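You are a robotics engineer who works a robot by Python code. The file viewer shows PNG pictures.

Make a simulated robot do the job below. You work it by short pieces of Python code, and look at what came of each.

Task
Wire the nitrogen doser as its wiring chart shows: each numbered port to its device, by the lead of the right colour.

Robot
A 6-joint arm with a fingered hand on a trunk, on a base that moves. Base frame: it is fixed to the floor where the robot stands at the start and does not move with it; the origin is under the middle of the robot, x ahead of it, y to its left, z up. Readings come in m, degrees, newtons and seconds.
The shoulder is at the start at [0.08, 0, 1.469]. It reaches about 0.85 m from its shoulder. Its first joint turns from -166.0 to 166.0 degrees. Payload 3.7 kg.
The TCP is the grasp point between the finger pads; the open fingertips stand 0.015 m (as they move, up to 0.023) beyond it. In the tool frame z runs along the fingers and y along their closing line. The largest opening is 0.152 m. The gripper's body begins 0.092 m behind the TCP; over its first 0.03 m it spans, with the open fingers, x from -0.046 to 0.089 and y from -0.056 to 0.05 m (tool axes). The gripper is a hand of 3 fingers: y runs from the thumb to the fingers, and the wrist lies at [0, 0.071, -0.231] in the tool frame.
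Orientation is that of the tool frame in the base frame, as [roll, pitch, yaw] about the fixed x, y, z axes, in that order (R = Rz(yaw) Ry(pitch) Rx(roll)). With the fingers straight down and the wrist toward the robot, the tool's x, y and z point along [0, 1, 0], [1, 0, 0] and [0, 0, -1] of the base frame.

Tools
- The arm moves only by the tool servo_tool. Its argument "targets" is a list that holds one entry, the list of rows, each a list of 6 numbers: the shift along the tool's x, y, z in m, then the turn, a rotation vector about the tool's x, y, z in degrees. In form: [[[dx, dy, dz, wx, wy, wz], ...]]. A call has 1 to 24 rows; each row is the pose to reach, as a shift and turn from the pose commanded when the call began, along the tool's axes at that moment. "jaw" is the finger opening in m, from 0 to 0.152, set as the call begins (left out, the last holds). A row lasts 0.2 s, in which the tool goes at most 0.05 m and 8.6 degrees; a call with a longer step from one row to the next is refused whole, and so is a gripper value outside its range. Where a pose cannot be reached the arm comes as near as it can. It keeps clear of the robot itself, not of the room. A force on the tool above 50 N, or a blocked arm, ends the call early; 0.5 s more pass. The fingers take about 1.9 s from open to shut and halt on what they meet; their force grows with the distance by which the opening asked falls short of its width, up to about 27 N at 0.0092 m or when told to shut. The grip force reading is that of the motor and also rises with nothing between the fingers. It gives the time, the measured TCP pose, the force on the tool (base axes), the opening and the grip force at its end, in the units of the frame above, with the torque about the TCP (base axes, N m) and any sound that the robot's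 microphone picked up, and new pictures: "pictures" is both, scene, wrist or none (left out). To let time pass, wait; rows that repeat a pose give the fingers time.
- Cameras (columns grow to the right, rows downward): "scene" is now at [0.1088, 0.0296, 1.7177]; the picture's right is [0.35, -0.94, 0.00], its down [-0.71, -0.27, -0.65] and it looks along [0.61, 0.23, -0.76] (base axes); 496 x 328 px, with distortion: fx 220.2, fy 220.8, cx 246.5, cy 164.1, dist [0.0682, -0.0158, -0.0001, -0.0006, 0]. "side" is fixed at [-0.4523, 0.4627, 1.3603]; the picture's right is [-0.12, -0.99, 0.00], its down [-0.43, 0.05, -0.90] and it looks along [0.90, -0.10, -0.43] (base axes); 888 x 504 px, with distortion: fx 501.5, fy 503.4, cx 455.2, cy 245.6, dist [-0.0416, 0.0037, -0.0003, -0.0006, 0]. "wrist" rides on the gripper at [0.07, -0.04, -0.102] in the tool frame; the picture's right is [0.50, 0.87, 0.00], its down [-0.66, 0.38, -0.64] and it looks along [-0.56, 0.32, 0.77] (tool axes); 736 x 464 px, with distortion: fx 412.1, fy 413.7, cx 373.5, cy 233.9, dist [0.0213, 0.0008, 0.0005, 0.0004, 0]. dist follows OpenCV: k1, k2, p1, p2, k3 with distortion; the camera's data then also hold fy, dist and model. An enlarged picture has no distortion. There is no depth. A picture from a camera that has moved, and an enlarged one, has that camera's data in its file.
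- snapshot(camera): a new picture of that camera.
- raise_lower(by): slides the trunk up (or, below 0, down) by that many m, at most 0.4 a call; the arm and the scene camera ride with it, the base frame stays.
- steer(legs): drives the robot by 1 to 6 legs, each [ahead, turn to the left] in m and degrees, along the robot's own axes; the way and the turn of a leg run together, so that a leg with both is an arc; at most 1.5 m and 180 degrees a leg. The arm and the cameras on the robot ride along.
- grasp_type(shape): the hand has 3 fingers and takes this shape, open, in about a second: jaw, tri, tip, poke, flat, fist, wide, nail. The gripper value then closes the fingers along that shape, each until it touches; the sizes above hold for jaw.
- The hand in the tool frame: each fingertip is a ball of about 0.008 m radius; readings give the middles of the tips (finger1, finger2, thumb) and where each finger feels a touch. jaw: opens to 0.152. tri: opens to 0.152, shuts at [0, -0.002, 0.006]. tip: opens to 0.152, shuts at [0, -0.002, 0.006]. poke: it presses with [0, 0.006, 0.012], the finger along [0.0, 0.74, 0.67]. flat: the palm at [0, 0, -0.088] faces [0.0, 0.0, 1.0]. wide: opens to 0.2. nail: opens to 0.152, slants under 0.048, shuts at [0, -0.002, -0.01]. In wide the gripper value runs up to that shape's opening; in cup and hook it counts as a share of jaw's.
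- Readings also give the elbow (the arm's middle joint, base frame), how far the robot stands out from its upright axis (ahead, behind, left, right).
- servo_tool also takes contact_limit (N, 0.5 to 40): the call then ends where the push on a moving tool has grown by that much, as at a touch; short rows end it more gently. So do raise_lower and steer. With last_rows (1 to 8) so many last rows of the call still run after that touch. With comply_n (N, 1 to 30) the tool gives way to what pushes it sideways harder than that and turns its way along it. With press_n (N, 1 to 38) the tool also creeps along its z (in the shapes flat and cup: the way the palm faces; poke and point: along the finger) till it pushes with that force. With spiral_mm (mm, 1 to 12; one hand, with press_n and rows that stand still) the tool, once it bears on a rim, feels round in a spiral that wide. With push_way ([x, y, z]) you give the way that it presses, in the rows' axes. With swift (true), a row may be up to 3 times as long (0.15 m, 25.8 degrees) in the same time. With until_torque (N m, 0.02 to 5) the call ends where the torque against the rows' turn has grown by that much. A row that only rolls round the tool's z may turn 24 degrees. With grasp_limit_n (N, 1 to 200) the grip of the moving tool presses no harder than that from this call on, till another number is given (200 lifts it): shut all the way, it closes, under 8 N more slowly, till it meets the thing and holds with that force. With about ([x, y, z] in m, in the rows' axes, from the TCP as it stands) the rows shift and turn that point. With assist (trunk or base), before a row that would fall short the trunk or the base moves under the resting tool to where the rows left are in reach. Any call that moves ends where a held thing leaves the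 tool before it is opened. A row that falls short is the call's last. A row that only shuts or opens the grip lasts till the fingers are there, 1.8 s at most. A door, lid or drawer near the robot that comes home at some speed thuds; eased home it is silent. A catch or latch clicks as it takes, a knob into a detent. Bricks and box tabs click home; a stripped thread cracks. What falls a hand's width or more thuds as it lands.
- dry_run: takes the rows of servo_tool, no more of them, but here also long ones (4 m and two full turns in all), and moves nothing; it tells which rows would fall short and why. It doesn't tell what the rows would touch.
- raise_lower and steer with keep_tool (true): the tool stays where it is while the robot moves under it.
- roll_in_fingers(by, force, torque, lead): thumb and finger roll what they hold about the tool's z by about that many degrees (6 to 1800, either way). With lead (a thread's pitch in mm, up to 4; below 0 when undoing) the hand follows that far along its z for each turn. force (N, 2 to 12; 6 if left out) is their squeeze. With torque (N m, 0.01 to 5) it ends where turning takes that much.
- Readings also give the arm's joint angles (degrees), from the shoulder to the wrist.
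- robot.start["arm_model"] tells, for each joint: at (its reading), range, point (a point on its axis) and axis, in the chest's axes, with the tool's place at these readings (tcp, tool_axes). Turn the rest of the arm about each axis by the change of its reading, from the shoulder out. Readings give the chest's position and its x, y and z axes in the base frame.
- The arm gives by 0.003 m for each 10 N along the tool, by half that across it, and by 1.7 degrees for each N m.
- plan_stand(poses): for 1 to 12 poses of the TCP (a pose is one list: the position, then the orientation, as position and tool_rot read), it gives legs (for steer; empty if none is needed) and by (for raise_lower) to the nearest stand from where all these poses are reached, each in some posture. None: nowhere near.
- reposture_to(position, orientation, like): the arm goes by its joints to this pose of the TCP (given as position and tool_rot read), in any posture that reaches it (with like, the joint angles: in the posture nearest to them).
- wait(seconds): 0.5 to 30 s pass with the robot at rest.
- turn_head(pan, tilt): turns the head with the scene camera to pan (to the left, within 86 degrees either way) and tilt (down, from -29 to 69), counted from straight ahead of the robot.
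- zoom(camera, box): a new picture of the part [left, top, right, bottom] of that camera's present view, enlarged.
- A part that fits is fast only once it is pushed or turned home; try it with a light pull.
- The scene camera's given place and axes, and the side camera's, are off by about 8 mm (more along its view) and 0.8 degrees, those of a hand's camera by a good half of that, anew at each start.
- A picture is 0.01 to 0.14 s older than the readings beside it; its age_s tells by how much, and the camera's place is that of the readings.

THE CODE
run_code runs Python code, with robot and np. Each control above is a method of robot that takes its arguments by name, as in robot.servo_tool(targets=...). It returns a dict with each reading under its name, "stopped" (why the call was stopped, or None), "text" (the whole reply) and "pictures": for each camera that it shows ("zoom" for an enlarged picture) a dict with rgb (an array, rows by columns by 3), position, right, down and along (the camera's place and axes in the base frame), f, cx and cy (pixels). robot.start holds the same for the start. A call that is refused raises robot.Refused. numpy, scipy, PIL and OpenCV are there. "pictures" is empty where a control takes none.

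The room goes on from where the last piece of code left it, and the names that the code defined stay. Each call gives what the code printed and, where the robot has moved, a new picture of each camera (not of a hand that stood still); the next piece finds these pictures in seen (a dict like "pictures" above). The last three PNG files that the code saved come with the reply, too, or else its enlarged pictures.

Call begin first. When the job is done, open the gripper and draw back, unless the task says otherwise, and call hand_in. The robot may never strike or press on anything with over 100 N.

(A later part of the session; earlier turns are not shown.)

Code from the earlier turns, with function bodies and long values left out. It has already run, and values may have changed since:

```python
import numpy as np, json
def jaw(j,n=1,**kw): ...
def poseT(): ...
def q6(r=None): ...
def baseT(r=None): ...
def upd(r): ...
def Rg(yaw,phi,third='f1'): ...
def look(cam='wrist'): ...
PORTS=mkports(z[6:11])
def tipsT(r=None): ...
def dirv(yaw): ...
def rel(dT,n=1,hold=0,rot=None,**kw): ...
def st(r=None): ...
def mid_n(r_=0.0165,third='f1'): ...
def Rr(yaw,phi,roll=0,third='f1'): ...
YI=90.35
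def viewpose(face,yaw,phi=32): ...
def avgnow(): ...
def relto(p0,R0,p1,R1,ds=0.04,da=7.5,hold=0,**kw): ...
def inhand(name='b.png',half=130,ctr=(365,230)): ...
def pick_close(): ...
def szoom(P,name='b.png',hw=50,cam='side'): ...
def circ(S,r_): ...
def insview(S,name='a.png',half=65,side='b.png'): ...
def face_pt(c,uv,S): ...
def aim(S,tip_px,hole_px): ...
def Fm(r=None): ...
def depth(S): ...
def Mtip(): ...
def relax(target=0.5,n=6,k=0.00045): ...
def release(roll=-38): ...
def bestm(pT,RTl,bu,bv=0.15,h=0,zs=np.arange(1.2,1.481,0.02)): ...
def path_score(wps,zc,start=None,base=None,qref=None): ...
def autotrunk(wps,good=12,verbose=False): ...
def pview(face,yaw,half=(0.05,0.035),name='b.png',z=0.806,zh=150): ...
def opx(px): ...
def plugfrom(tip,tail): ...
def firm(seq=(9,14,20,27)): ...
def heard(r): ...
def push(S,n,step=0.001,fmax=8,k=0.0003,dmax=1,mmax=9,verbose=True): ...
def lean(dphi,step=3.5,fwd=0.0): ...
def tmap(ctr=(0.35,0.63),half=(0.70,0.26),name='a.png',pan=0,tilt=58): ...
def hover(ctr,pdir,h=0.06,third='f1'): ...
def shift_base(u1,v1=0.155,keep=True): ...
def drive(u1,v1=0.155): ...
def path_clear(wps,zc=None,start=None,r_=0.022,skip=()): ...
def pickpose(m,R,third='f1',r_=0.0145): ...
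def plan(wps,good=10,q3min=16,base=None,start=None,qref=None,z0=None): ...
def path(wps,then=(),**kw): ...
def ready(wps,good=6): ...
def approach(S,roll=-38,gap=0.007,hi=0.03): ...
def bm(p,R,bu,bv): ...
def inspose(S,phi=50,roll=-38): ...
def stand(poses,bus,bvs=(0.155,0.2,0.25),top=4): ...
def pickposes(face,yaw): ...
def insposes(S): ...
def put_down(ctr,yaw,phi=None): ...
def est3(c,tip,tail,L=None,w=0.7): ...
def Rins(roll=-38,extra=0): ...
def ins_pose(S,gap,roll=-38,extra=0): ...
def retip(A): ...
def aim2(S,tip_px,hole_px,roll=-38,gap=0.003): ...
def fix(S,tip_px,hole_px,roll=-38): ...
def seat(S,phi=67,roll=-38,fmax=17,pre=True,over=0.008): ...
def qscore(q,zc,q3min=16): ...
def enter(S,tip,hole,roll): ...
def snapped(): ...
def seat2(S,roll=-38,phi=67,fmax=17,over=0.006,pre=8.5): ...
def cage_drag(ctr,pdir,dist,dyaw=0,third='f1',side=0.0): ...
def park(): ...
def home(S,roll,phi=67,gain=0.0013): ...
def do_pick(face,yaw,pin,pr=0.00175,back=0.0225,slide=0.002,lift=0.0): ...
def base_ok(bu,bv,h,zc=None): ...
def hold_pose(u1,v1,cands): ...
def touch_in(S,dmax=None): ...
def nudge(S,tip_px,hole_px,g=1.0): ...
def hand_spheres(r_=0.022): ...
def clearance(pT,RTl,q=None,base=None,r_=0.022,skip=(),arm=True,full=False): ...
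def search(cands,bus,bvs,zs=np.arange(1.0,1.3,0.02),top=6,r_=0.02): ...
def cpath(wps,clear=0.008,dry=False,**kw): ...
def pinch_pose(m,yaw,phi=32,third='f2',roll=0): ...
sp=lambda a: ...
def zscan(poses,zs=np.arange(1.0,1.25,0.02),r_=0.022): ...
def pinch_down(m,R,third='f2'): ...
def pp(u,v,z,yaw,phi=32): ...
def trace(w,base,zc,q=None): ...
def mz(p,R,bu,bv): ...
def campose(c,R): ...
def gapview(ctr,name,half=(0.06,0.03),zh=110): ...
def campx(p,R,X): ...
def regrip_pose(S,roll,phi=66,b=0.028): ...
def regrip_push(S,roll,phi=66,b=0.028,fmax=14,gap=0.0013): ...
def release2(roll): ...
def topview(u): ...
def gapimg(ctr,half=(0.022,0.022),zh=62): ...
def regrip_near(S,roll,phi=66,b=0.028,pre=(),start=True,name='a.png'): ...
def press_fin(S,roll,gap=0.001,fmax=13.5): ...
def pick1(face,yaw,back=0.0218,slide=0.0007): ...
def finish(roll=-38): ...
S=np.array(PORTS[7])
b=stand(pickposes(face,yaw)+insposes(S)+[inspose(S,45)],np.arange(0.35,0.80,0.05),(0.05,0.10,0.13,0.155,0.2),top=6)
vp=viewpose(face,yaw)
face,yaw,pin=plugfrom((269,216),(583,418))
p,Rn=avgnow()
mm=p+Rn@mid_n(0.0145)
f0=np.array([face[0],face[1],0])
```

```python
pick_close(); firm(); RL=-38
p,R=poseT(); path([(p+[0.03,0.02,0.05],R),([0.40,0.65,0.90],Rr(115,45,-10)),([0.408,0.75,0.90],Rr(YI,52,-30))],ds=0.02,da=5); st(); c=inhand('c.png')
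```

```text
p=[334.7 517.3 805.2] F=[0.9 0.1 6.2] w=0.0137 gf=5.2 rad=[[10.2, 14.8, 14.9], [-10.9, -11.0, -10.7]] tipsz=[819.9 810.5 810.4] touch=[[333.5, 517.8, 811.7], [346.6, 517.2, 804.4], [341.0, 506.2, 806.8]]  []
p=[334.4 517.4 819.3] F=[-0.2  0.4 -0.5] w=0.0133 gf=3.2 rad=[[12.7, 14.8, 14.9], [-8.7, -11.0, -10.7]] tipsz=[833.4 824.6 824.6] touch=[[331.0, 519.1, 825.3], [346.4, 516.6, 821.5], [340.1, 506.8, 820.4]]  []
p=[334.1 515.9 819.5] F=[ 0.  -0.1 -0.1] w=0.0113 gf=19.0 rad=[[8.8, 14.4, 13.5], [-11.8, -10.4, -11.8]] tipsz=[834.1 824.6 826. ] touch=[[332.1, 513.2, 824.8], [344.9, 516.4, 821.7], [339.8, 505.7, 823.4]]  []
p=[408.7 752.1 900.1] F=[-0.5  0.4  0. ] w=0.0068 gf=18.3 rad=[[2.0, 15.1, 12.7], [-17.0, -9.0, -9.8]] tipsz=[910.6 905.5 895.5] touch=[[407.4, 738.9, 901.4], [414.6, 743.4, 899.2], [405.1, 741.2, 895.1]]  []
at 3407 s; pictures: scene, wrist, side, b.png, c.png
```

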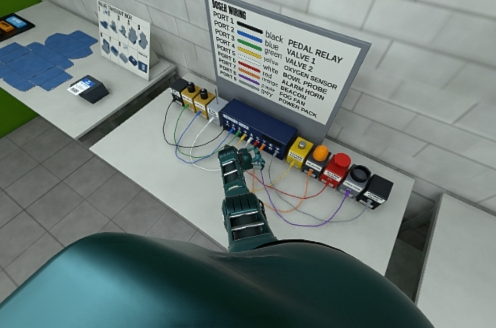

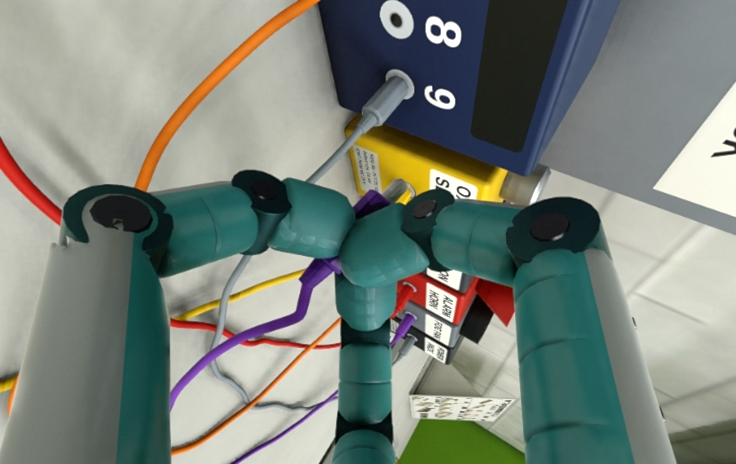

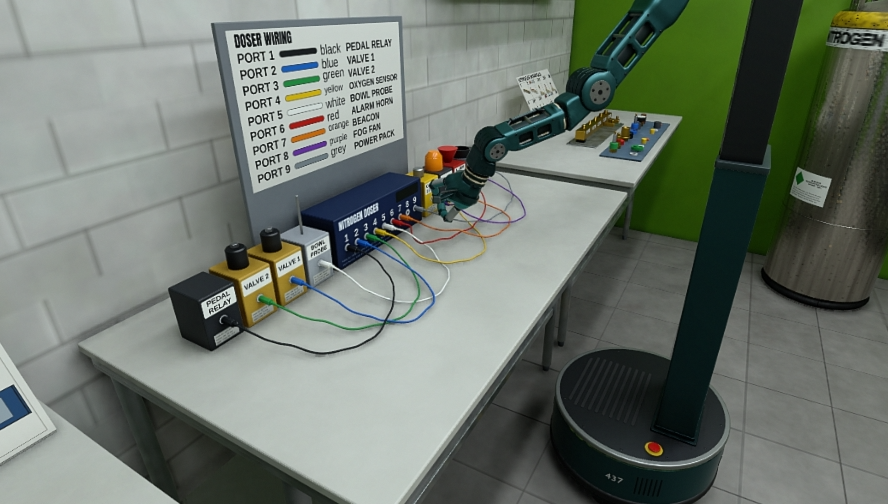

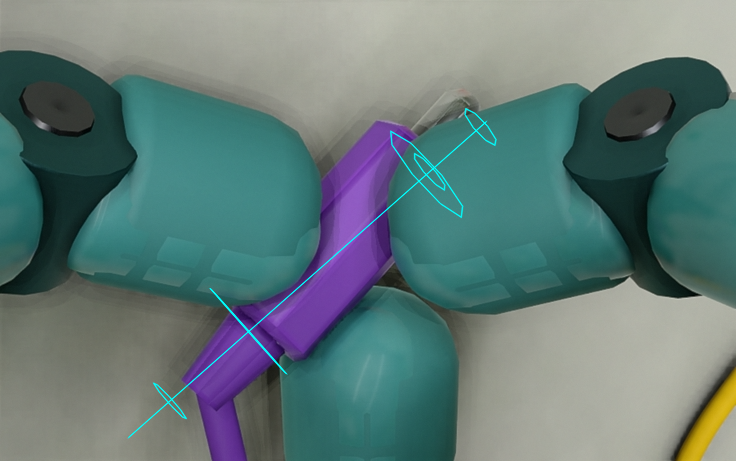

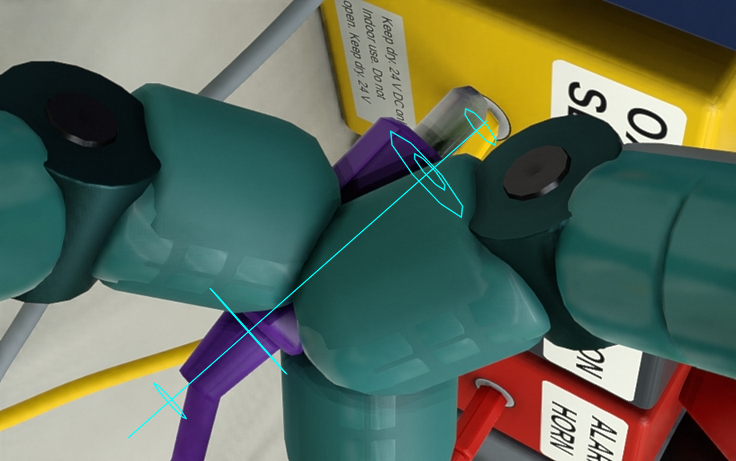

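```python
A,d=est3(c,(474,93),(198,385))
path([([0.42,0.64,0.89],Rr(105,45,-10)),([0.47,0.49,0.85],Rg(125,34)),([0.44,0.52,0.835],Rg(130,32))],ds=0.015,da=4); st()
put_down([0.44,0.52],130)
face=np.array([0.431,0.531,0.806]); yaw=130
vp=viewpose(face,yaw); path([vp]); jaw(0.028,grasp_limit_n=5); cz=pview(face,yaw)
```

```text
len0 47.9 skew -15.4 tip [18.  -5.3  7.2] tail [-23.4   3.4 -10.9] phi 23.7
p=[437.8 520.  832.3] F=[-0.5 -0.5 -0.3] w=0.0033 gf=18.4 rad=[[0.4, 13.9, 12.6], [-16.1, -8.3, -9.2]] tipsz=[846.1 836.  837. ] touch=[None, [446.6, 516.0, 831.0], [438.6, 507.9, 834.0]]  []
p=[436.9 523.1 807. ] F=[ 0.  -0.4  1.5] w=0.0004 gf=21.4 rad=[[7.9, 12.9, 11.9], [-22.2, -8.0, -9.0]] tipsz=[824.1 811.9 812.9] touch=[None, [445.6, 519.5, 805.1], [438.3, 513.2, 806.0]] stopped in row 12: the force on the tool changed by as much as was asked; the commanded pose now lies on the row's line, as far along as the tool got []
p=[436.9 523.1 806.8] F=[-0.1 -0.2  0.5] w=0.024 gf=0.1 rad=[[19.4, 18.7, 21.1], [-9.9, -9.6, -10.1]] tipsz=[823.7 811.9 812. ] touch=None  []
at 3422 s; pictures: scene, wrist, side, b.png
```

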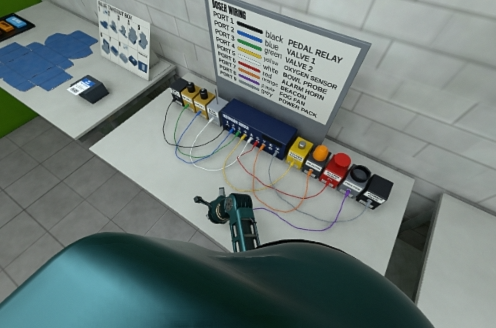

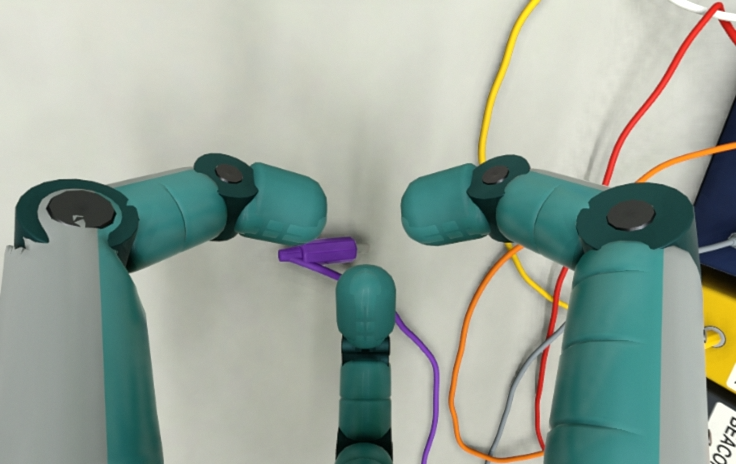

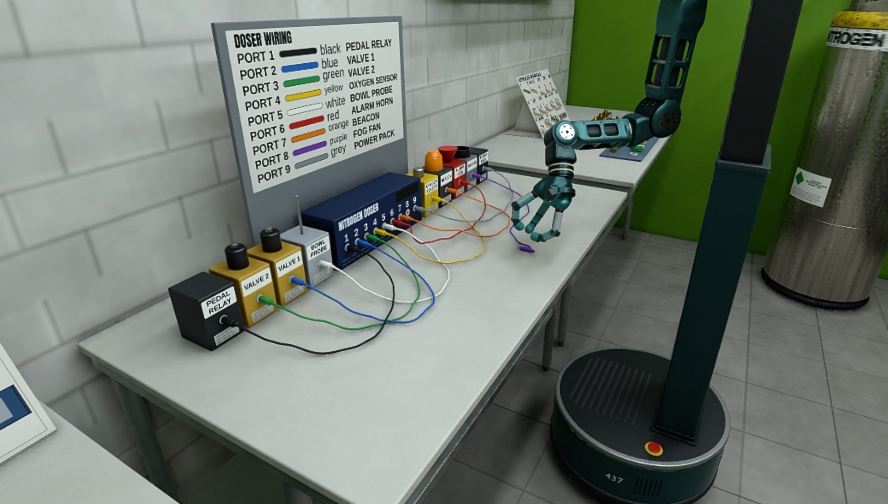

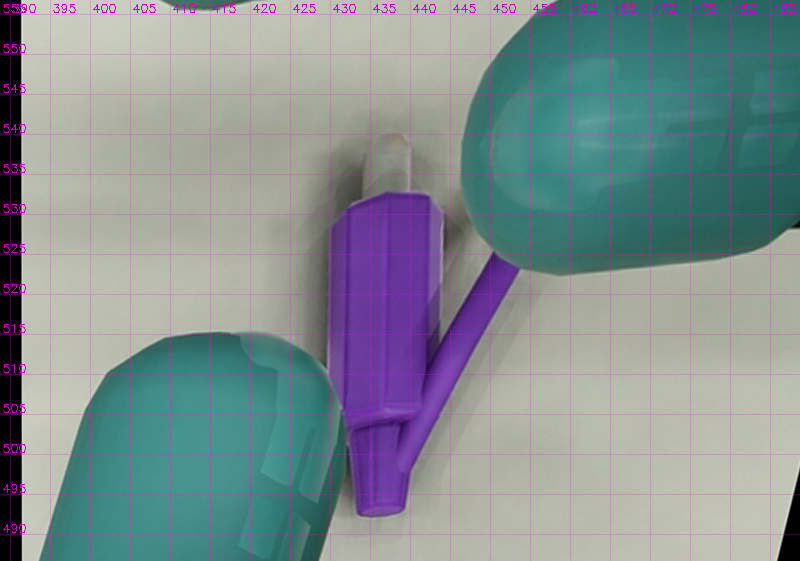

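```python
face,yaw,pin=plugfrom((387,135),(380,513)); pick1(face,yaw,back=0.0215,slide=0.0)
```

```text
face [0.4369 0.5307 0.    ] yaw 88.93908830973575 pin 0.009258101157367735
p=[436.5 521.9 806.5] F=[0.7 0.  3.5] w=0.0275 gf=0.2 rad=[[21.6, 21.9, 21.6], [-10.2, -9.9, -10.1]] tipsz=[826.6 808.9 809.4] touch=[None, [474.9, 494.3, 799.4], [398.9, 496.2, 800.4]]  []
planned face [0.4369 0.5307] centred face [0.4367 0.5316] tips z [0.8266 0.8089 0.8094]
effective back 20.6 side -0.2
at 3428 s; pictures: scene, wrist, side, a.png
```

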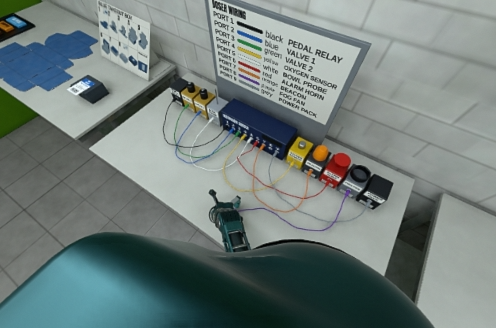

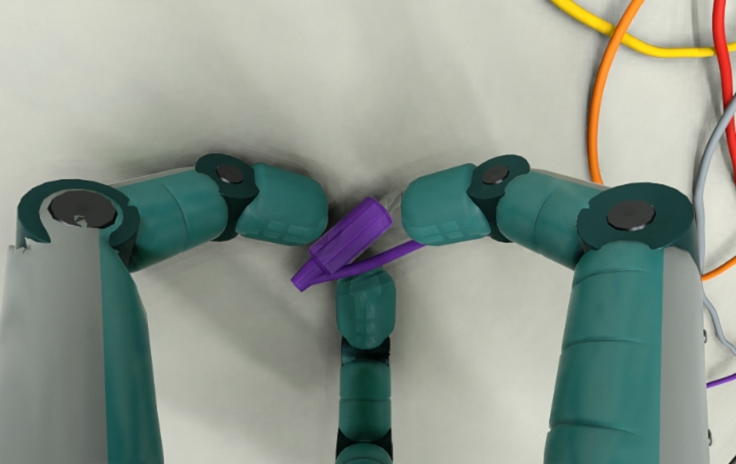

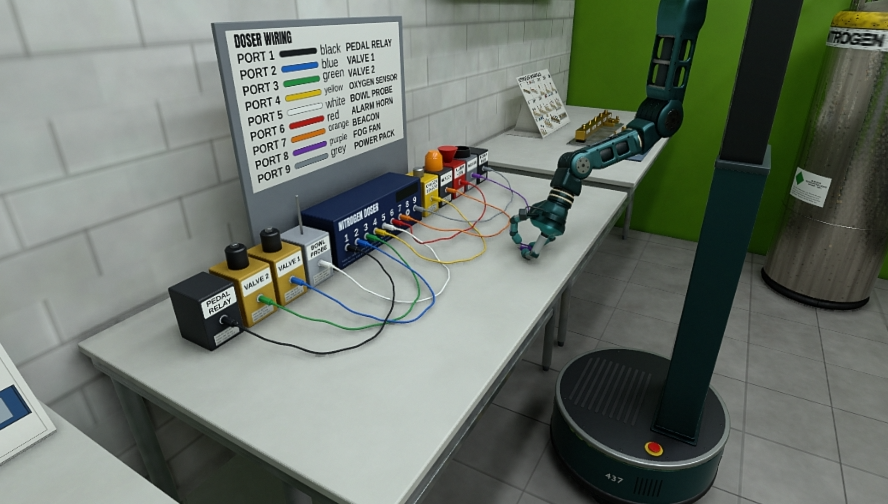

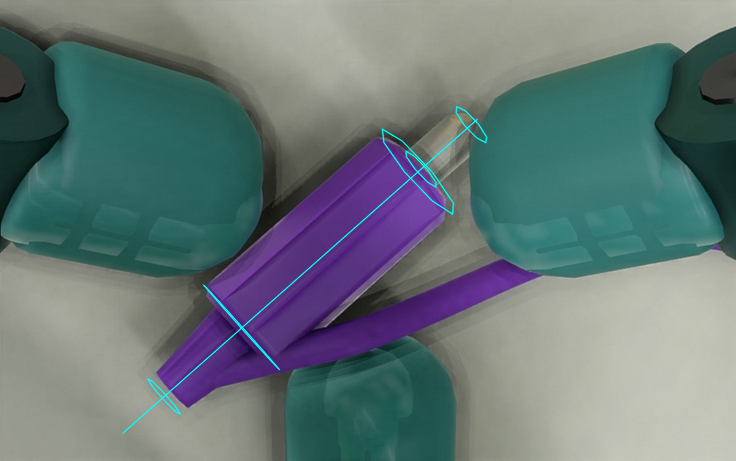

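```python
r=rel([0,0,-0.0018],hold=5,jaw=0.0,grasp_limit_n=5); st()
r=rel([0,0,0.012],n=4,hold=1); st(); c=inhand('a.png')
p,R=poseT()
path([([0.39,0.51,0.822],Rg(135,32)),([0.352,0.505,0.822],Rg(178,32))],ds=0.01,da=4,contact_limit=3); st(); c=inhand('b.png',half=200)
```

```text
p=[436.9 522.2 806.7] F=[ 0.4 -0.9  4.8] w=0.0103 gf=5.1 rad=[[9.5, 15.3, 13.7], [-12.3, -8.9, -8.8]] tipsz=[822.2 810.2 810.3] touch=[[437.6, 521.8, 813.0], [442.8, 511.4, 805.7], [430.8, 512.7, 807.3]]  []
p=[438.1 521.7 817.1] F=[0.7 0.4 0. ] w=0.0094 gf=3.4 rad=[[8.5, 15.3, 13.8], [-13.0, -8.9, -10.0]] tipsz=[832.6 820.6 821.9] touch=[[438.5, 519.5, 822.7], [443.8, 512.1, 817.6], [432.3, 511.9, 817.7]]  []
p=[352.7 505.5 819. ] F=[-0.3  0.1 -0.5] w=0.0095 gf=3.2 rad=[[8.1, 15.3, 13.8], [-12.2, -8.9, -10.0]] tipsz=[833.6 822.4 823.8] touch=[[353.9, 506.8, 824.3], [361.9, 512.1, 820.0], [362.6, 499.6, 820.0]]  []
at 3436 s; pictures: scene, wrist, side, a.png, b.png
```

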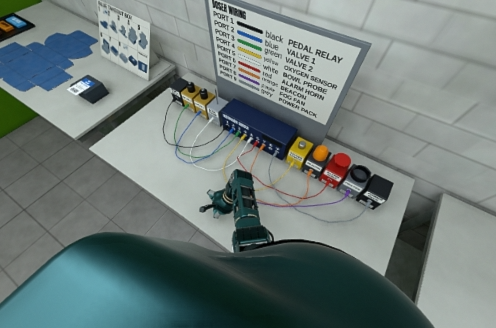

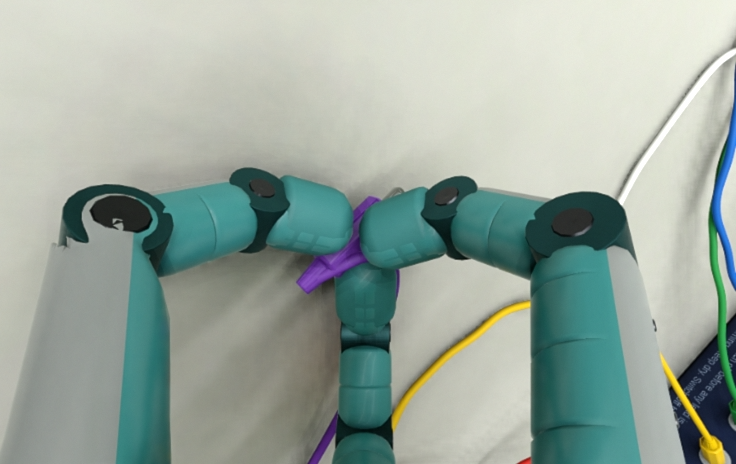

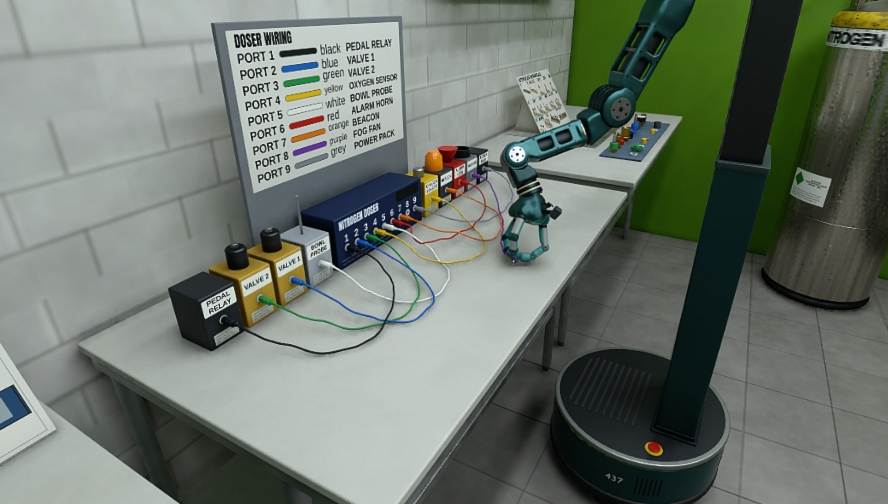

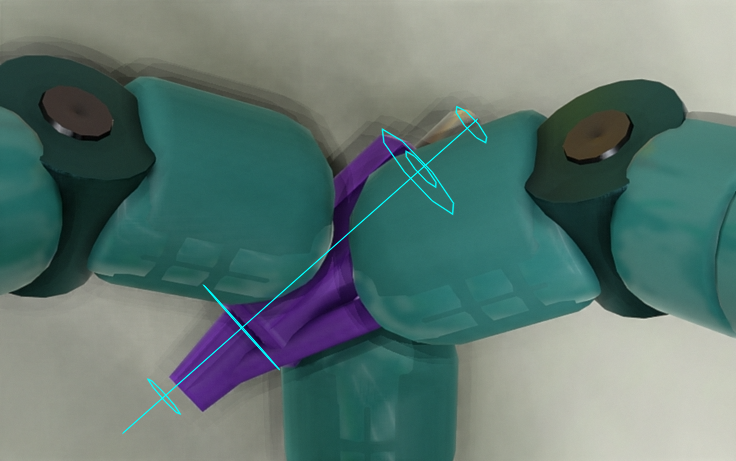

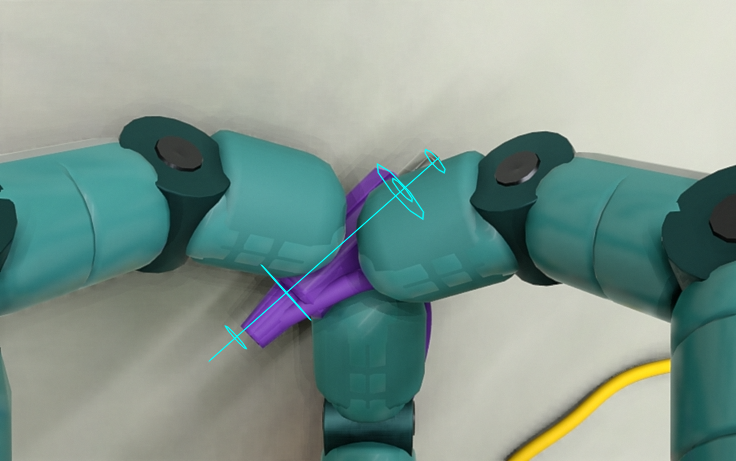

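```python
p,R=poseT(); ready([(p-[0,0,0.016],R),(p+[0,0,0.04],R)])
r=rel([0,0,-0.016],n=12,contact_limit=1.5); st()
r=jaw(0.015,n=3); r=rel([0,0,0.001],n=1); r=jaw(0.022,n=3); st(); c=inhand('a.png',half=200)
r=rel([0,0,0.03],n=8,hold=1); st()
face=np.array([0.342,0.506,0.806]); yaw=178
vp=viewpose(face,yaw-15); path([vp]); jaw(0.028,grasp_limit_n=5); cz=pview(face,yaw,half=(0.06,0.045),zh=190)
```

```text
p=[351.3 505.4 807.8] F=[0.9 0.4 1.3] w=0.0089 gf=4.2 rad=[[8.1, 15.3, 13.8], [-12.2, -8.9, -10.0]] tipsz=[822.4 811.2 812.6] touch=[[352.6, 505.6, 812.9], [361.5, 511.0, 807.2], [360.2, 498.9, 807.7]] stopped in row 12: the force on the tool changed by as much as was asked; the commanded pose now lies on the row's line, as far along as the tool got []
p=[350.3 505.9 808.7] F=[-0.  -0.  -0.2] w=0.0208 gf=0.1 rad=[[20.3, 20.1, 19.0], [-9.9, -10.0, -9.7]] tipsz=[827.9 812.1 811.7] touch=None  []
p=[351.2 505.2 837.5] F=[0.8 0.5 0.6] w=0.0208 gf=0.0 rad=[[20.3, 20.1, 19.0], [-9.9, -10.0, -9.7]] tipsz=[856.7 840.9 840.5] touch=None  []
at 3446 s; pictures: scene, wrist, side, a.png, b.png
```

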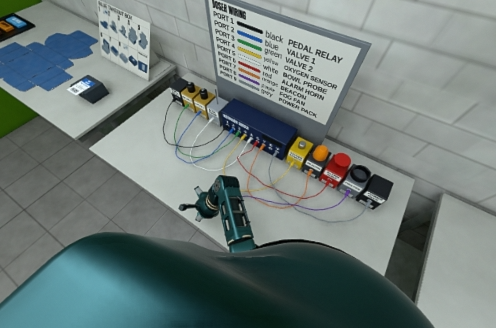

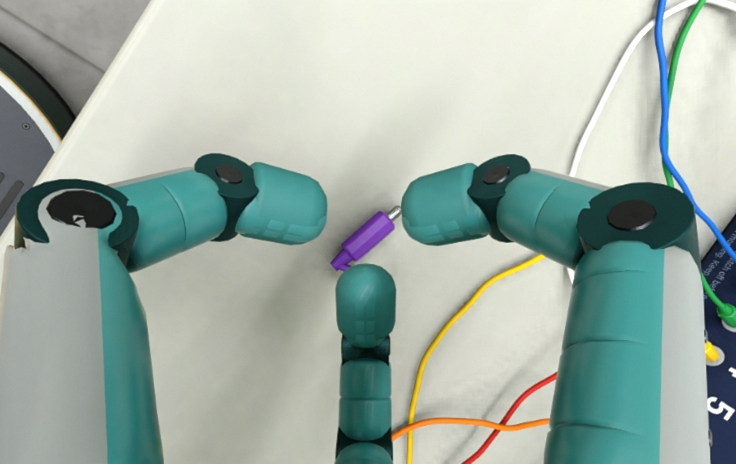

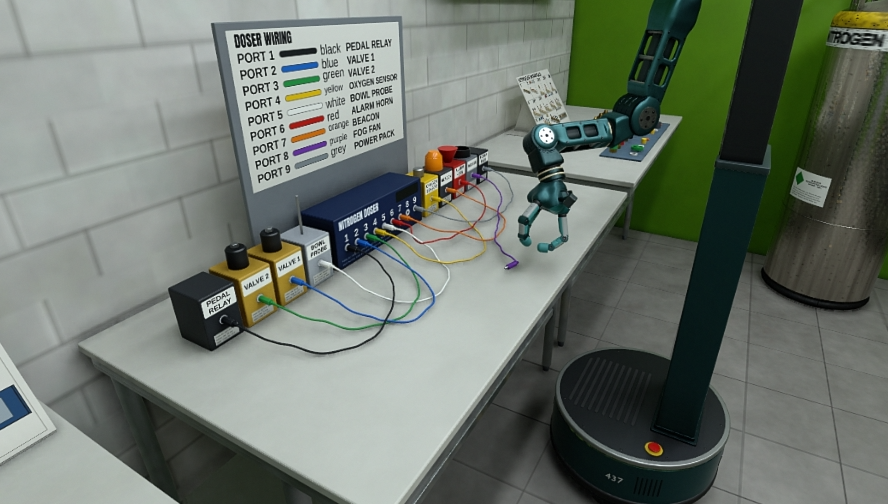

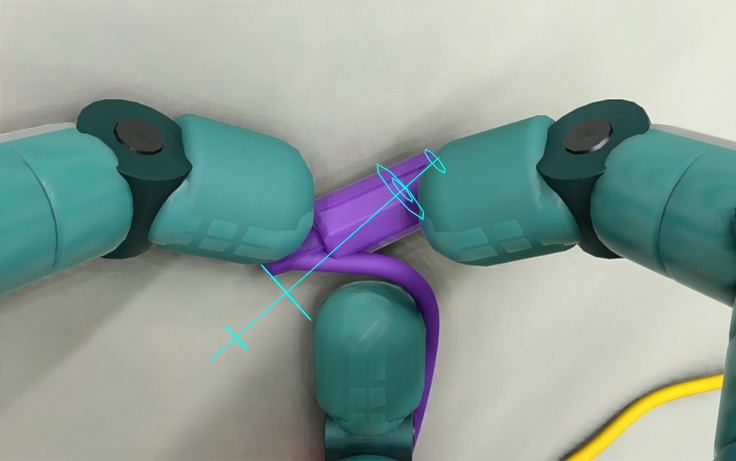

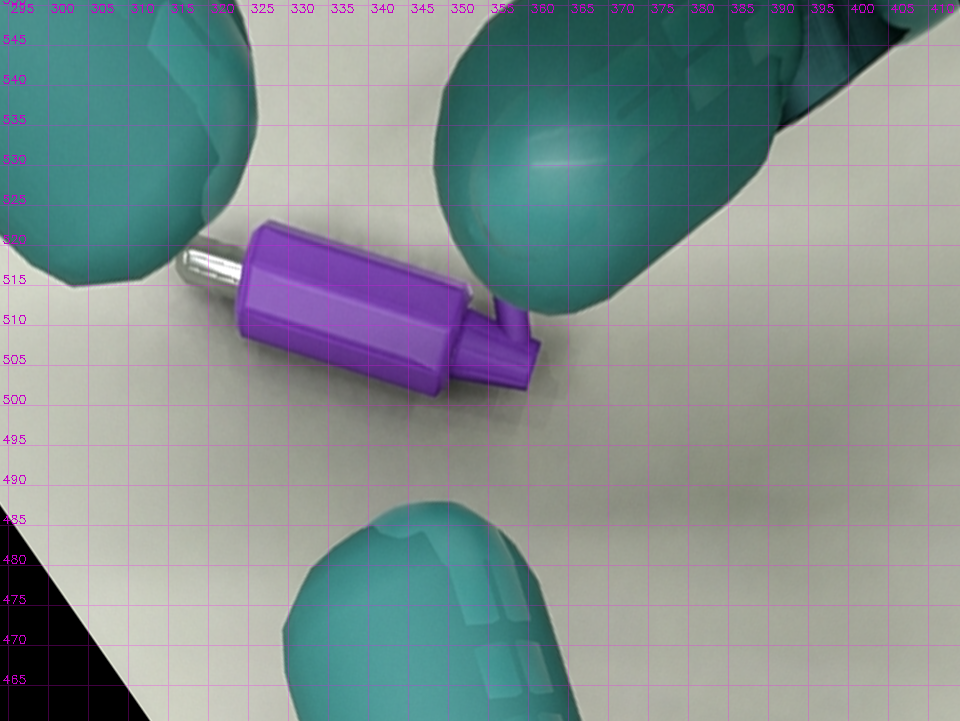

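```python
r=rel([0.03,0.085,0.02],n=5,hold=1); r=jaw(0.028); cz=pview([0.36,0.535,0],178,half=(0.07,0.05),zh=230)
```

```text
at 3448 s; pictures: scene, wrist, side, b.png
```

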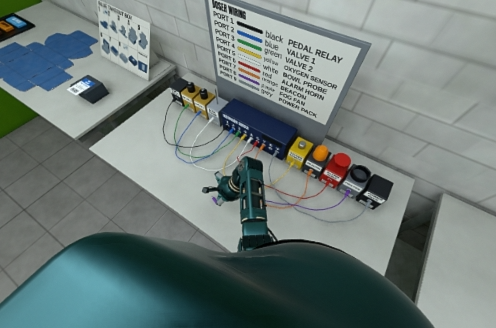

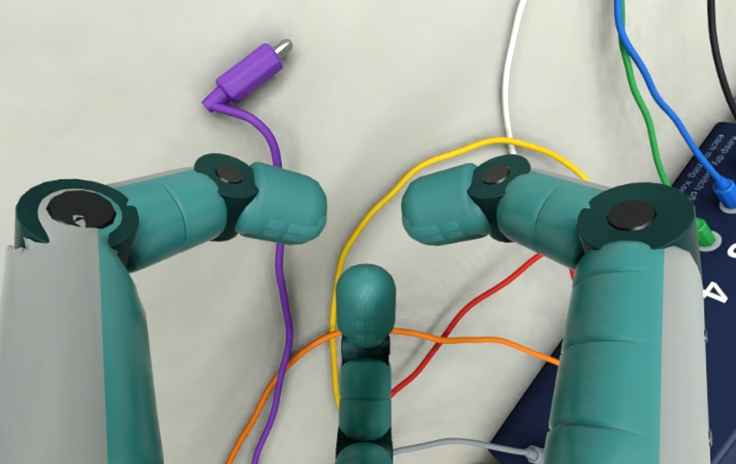

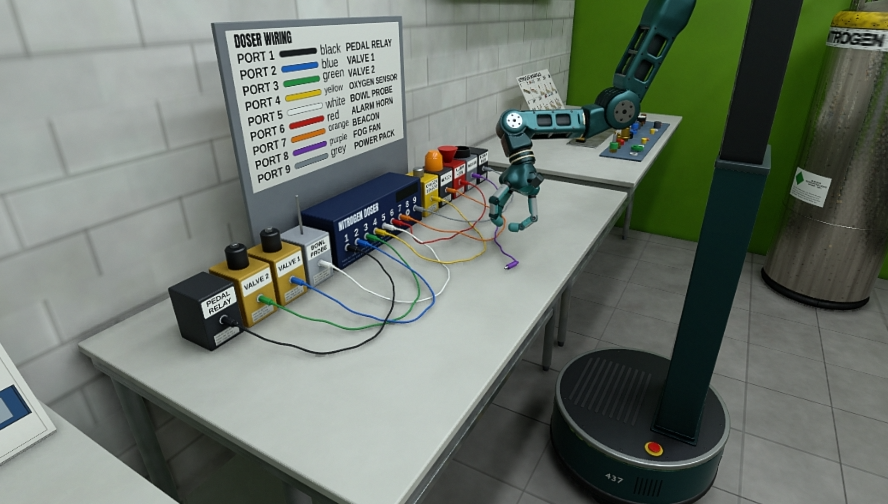

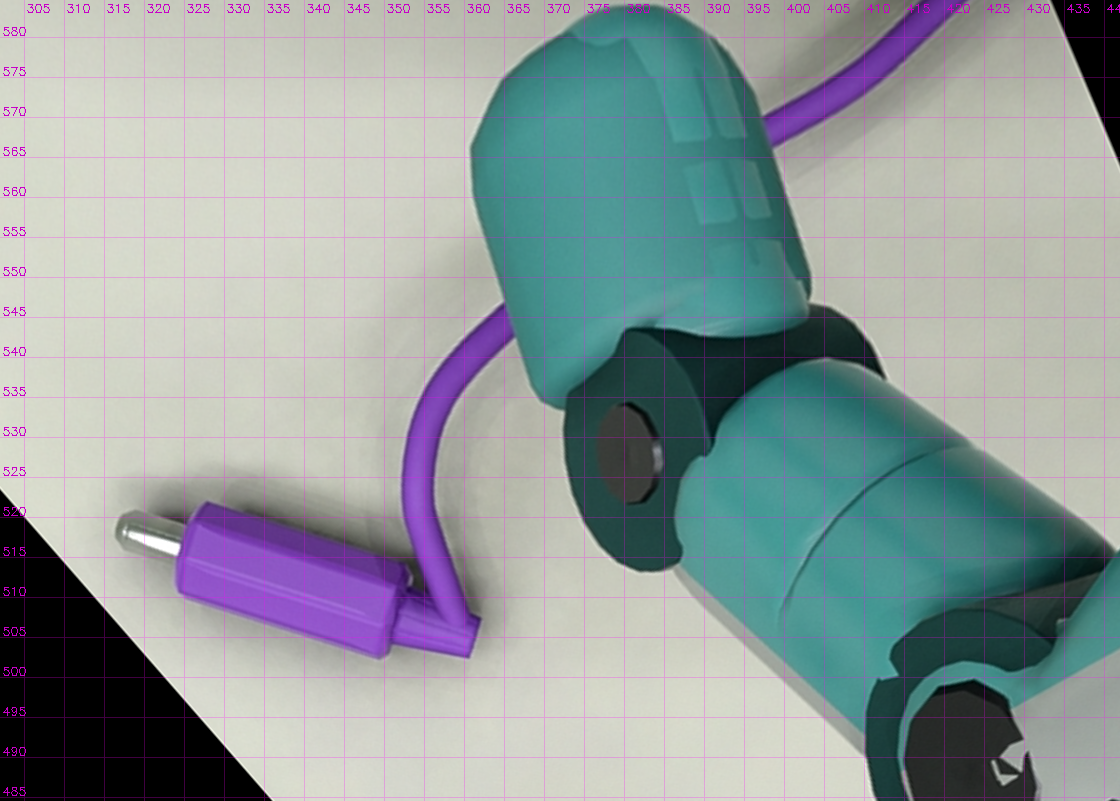

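```python
face,yaw,pin=plugfrom((117,529),(476,638))
ctr=face-0.0135*dirv(yaw); pd=yaw-90
for third in ('f1','f2'):
    for ph in (10,14,18):
        R=Rg(pd,ph,third); p=np.array([ctr[0],ctr[1],0.8095])-0.0165*dirv(pd)-R@mid_n(0.0218,third)
        print(third,ph,[mz(p+[0,0,h],R,*baseT()[:2]) for h in (0,0.03)],[mz(p,R,bu,bv) for bu,bv in [(0.6,0.05),(0.45,0.0),(0.7,0.1)]])
```

```text
face [0.3251 0.5159 0.    ] yaw 163.11059942214726 pin 0.008897827774855413
f1 10 ['  47@1.44', '  46@1.46'] ['  46@1.40', '  37@1.42', '  47@1.36']
f1 14 ['  45@1.44', '  44@1.46'] ['  48@1.40', '  40@1.44', '  49@1.38']
f1 18 ['  44@1.46', '  42@1.46'] ['  50@1.40', '  45@1.44', '  51@1.38']
f2 10 ['   6@1.38', '   9@1.42'] ['   7@1.36', '  13@1.40', '   2@1.30']
f2 14 ['   5@1.38', '  10@1.42'] ['   5@1.36', '  14@1.42', '  -1@1.30']
f2 18 ['   6@1.40', '   9@1.42'] ['  11@1.38', '  18@1.42', '   6@1.32']
at 3448 s; pictures: none, as the robot has not moved
```

```python
ctr=face-0.0125*dirv(yaw); R=Rg(pd,10); lo=np.array([ctr[0],ctr[1],0.8105])-0.0152*dirv(pd)-R@mid_n(0.0235)
jaw(0.031,n=2); path([(np.array([0.36,0.54,0.88]),Rg(110,22)),(lo+[0,0,0.035],R)]); ready([(lo+[0,0,0.02],R),(lo-[0,0,0.003],R)]); look(); p0,R0=avgnow()
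relto(p0,R0,lo+[0,0,0.014],R,hold=1); r=rel([0,0,-0.014],n=7,hold=1,contact_limit=2); st(); print(tipsT().round(4),q6()); look(); c=inhand('a.png',half=190)
```

```text
p=[335.6 511.7 802.5] F=[-0.2 -0.5  0.1] w=0.0296 gf=0.2 rad=[[23.0, 24.0, 23.5], [-10.3, -9.2, -9.9]] tipsz=[816.6 809.6 810.1] touch=None  []
[[0.342  0.5316 0.8166]
 [0.351  0.4924 0.8096]
 [0.3123 0.5047 0.8101]] [-56.4  17.2  56.5  27.7 -47.1 115.5]
at 3456 s; pictures: scene, wrist, side, a.png
```

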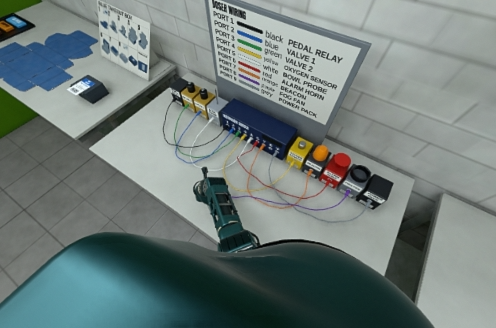

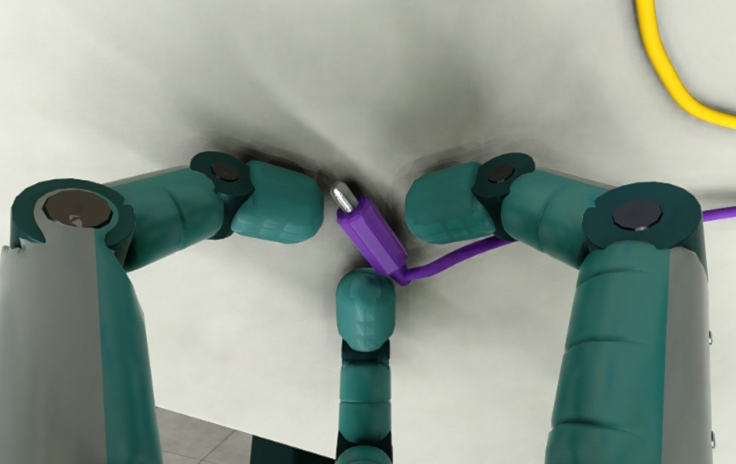

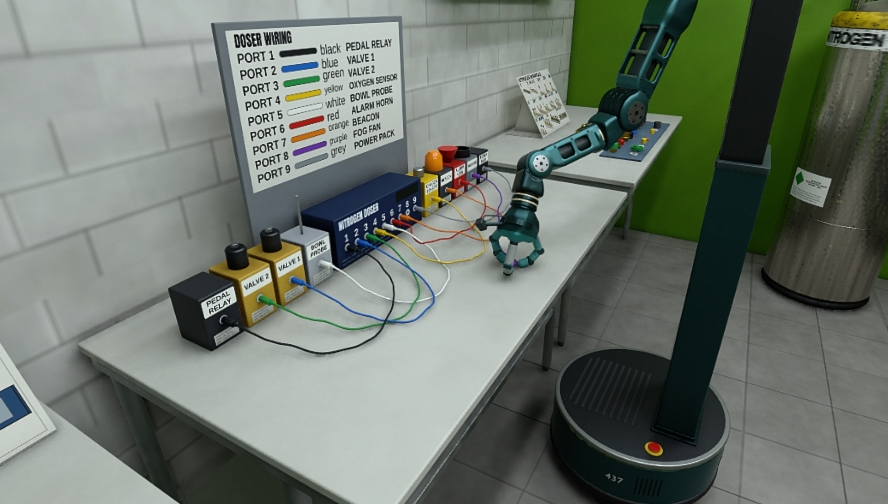

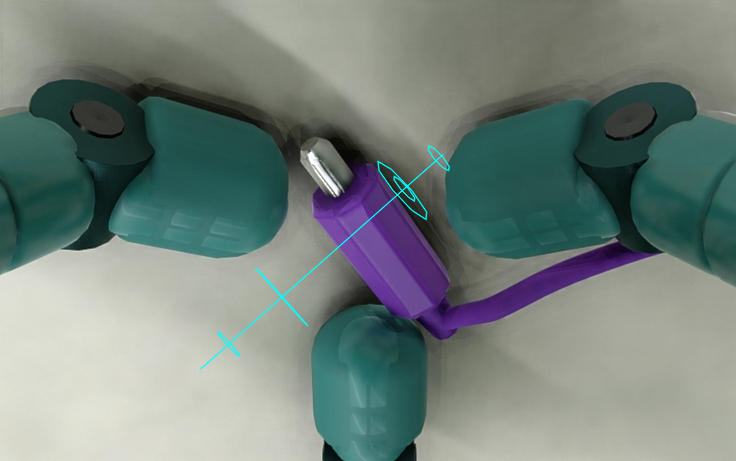

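```python
r=rel([0.002,-0.0005,-0.0008],n=1,hold=5,jaw=0.008,grasp_limit_n=5); st(); c=inhand('a.png',half=190)
r=rel([0,0,0.002],n=1,hold=1)
for i in range(4):
    r=rel(0.003*dirv(212),n=2,hold=3,rot=[0,0,6]); print(Fm().round(1),r['gripper_width'],r['stopped'])
    if np.linalg.norm(Fm()[:2])>1.5: break
st(); c=inhand('b.png',half=300,ctr=(430,230)); szoom([0.55,0.65,0.82],'c.png',hw=80)
```

```text
p=[338.6 512.7 802.6] F=[-0.1 -0.2  0.3] w=0.0169 gf=5.3 rad=[[15.7, 13.9, 15.1], [-10.4, -11.0, -11.6]] tipsz=[815.5 812.3 812.7] touch=[[345.0, 520.5, 807.7], [349.0, 509.9, 805.6], [326.8, 512.9, 804.9]]  []
[-0.1  0.3  0. ] 0.0169 None
[-0.2 -0.1  0.3] 0.0159 None
[ 0.5 -0.2 -0. ] 0.0159 None
[-0.2  0.1 -0.2] 0.016 None
p=[328.2 504.6 804.5] F=[-0.2  0.1 -0.2] w=0.016 gf=5.1 rad=[[16.6, 13.9, 15.1], [-9.6, -11.0, -11.6]] tipsz=[816.8 814.1 814.6] touch=[[332.0, 515.5, 808.7], [338.9, 504.9, 806.8], [318.5, 500.5, 807.3]]  []
at 3462 s; pictures: scene, wrist, side, a.png, b.png, c.png
```

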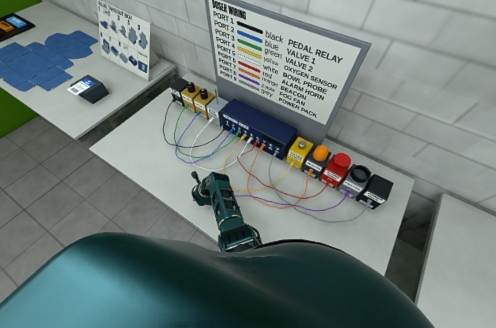

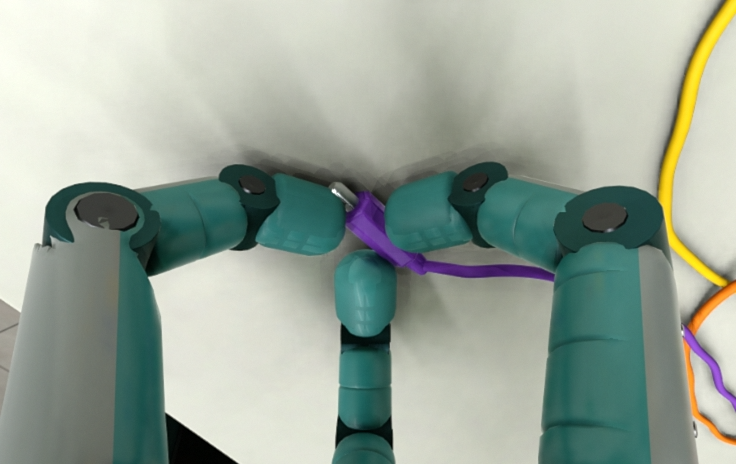

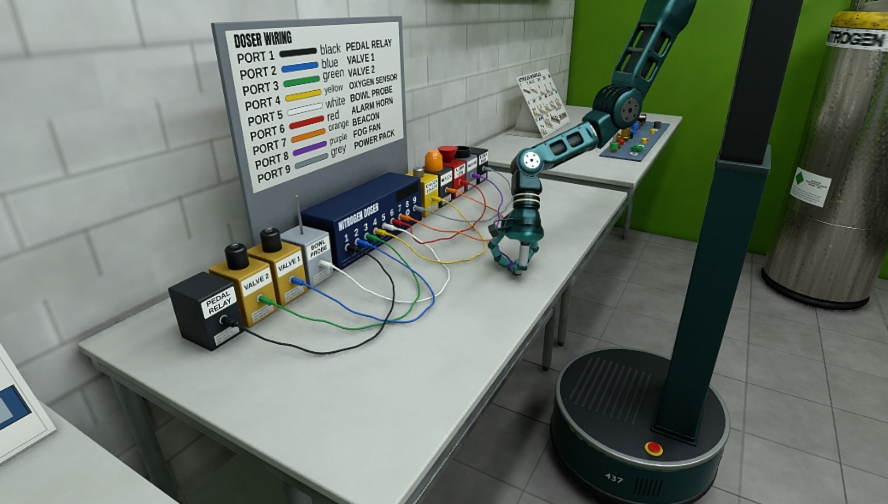

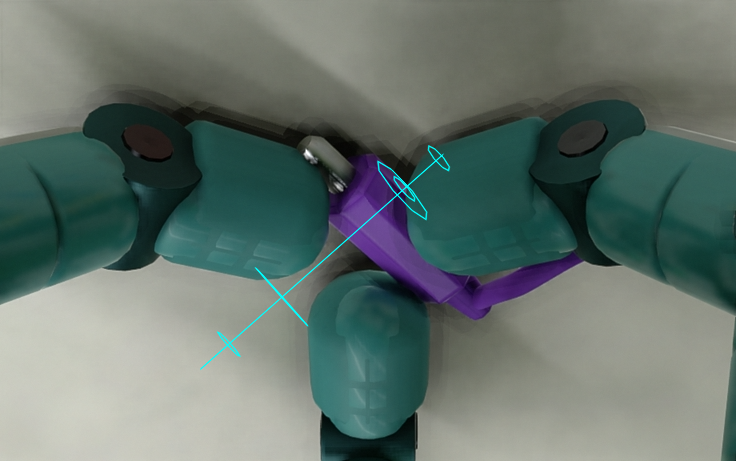

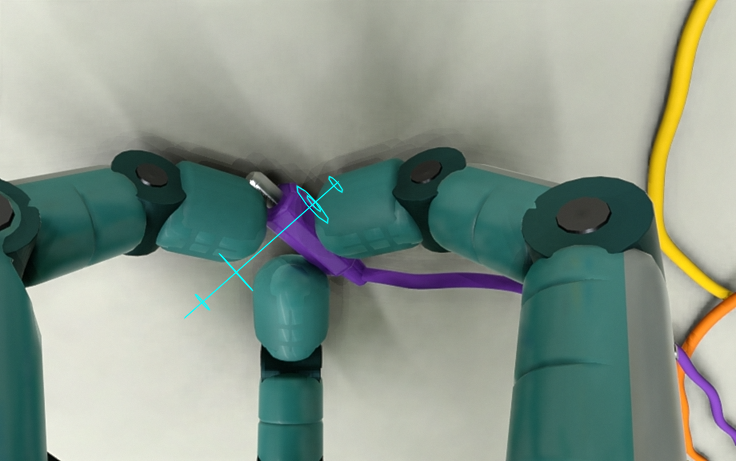

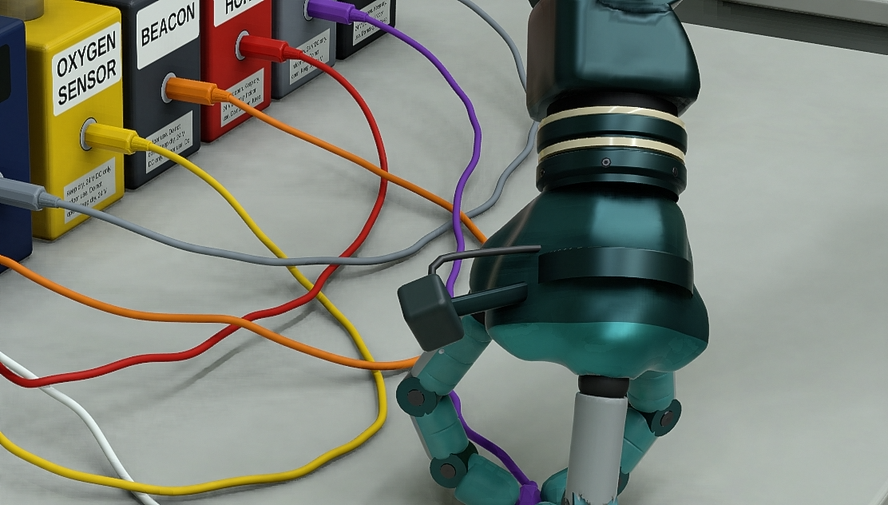

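```python
for i in range(3):
    r=rel(0.003*dirv(225),n=2,hold=3); print(Fm().round(1),r['gripper_width'],r['stopped'])
    if np.linalg.norm(Fm()[:2])>1.3: break
r=rel([0,0,-0.002],n=1,hold=1); r=jaw(0.022,n=3); r=jaw(0.030,n=2); r=rel([0,0,0.03],n=6,hold=1); st()
face=np.array([0.309,0.498,0.806]); yaw=187
vp=viewpose(face,yaw-8); p,R=poseT(); path([(p+[0,0.02,0.03],Rg(125,22)),vp]); jaw(0.027,grasp_limit_n=5); cz=pview(face,yaw,half=(0.06,0.045),zh=190)
```

```text
[ 0.   0.1 -0.4] 0.016 None
[ 0.2  0.2 -0.1] 0.0161 None
[ 0.2  0.  -0.1] 0.0161 None
p=[321.8 498.  832.9] F=[ 0.7 -0.1  0.5] w=0.0295 gf=0.2 rad=[[22.9, 23.7, 23.7], [-8.7, -9.8, -10.8]] tipsz=[845.5 840.5 841.4] touch=None  []
at 3476 s; pictures: scene, wrist, side, b.png
```

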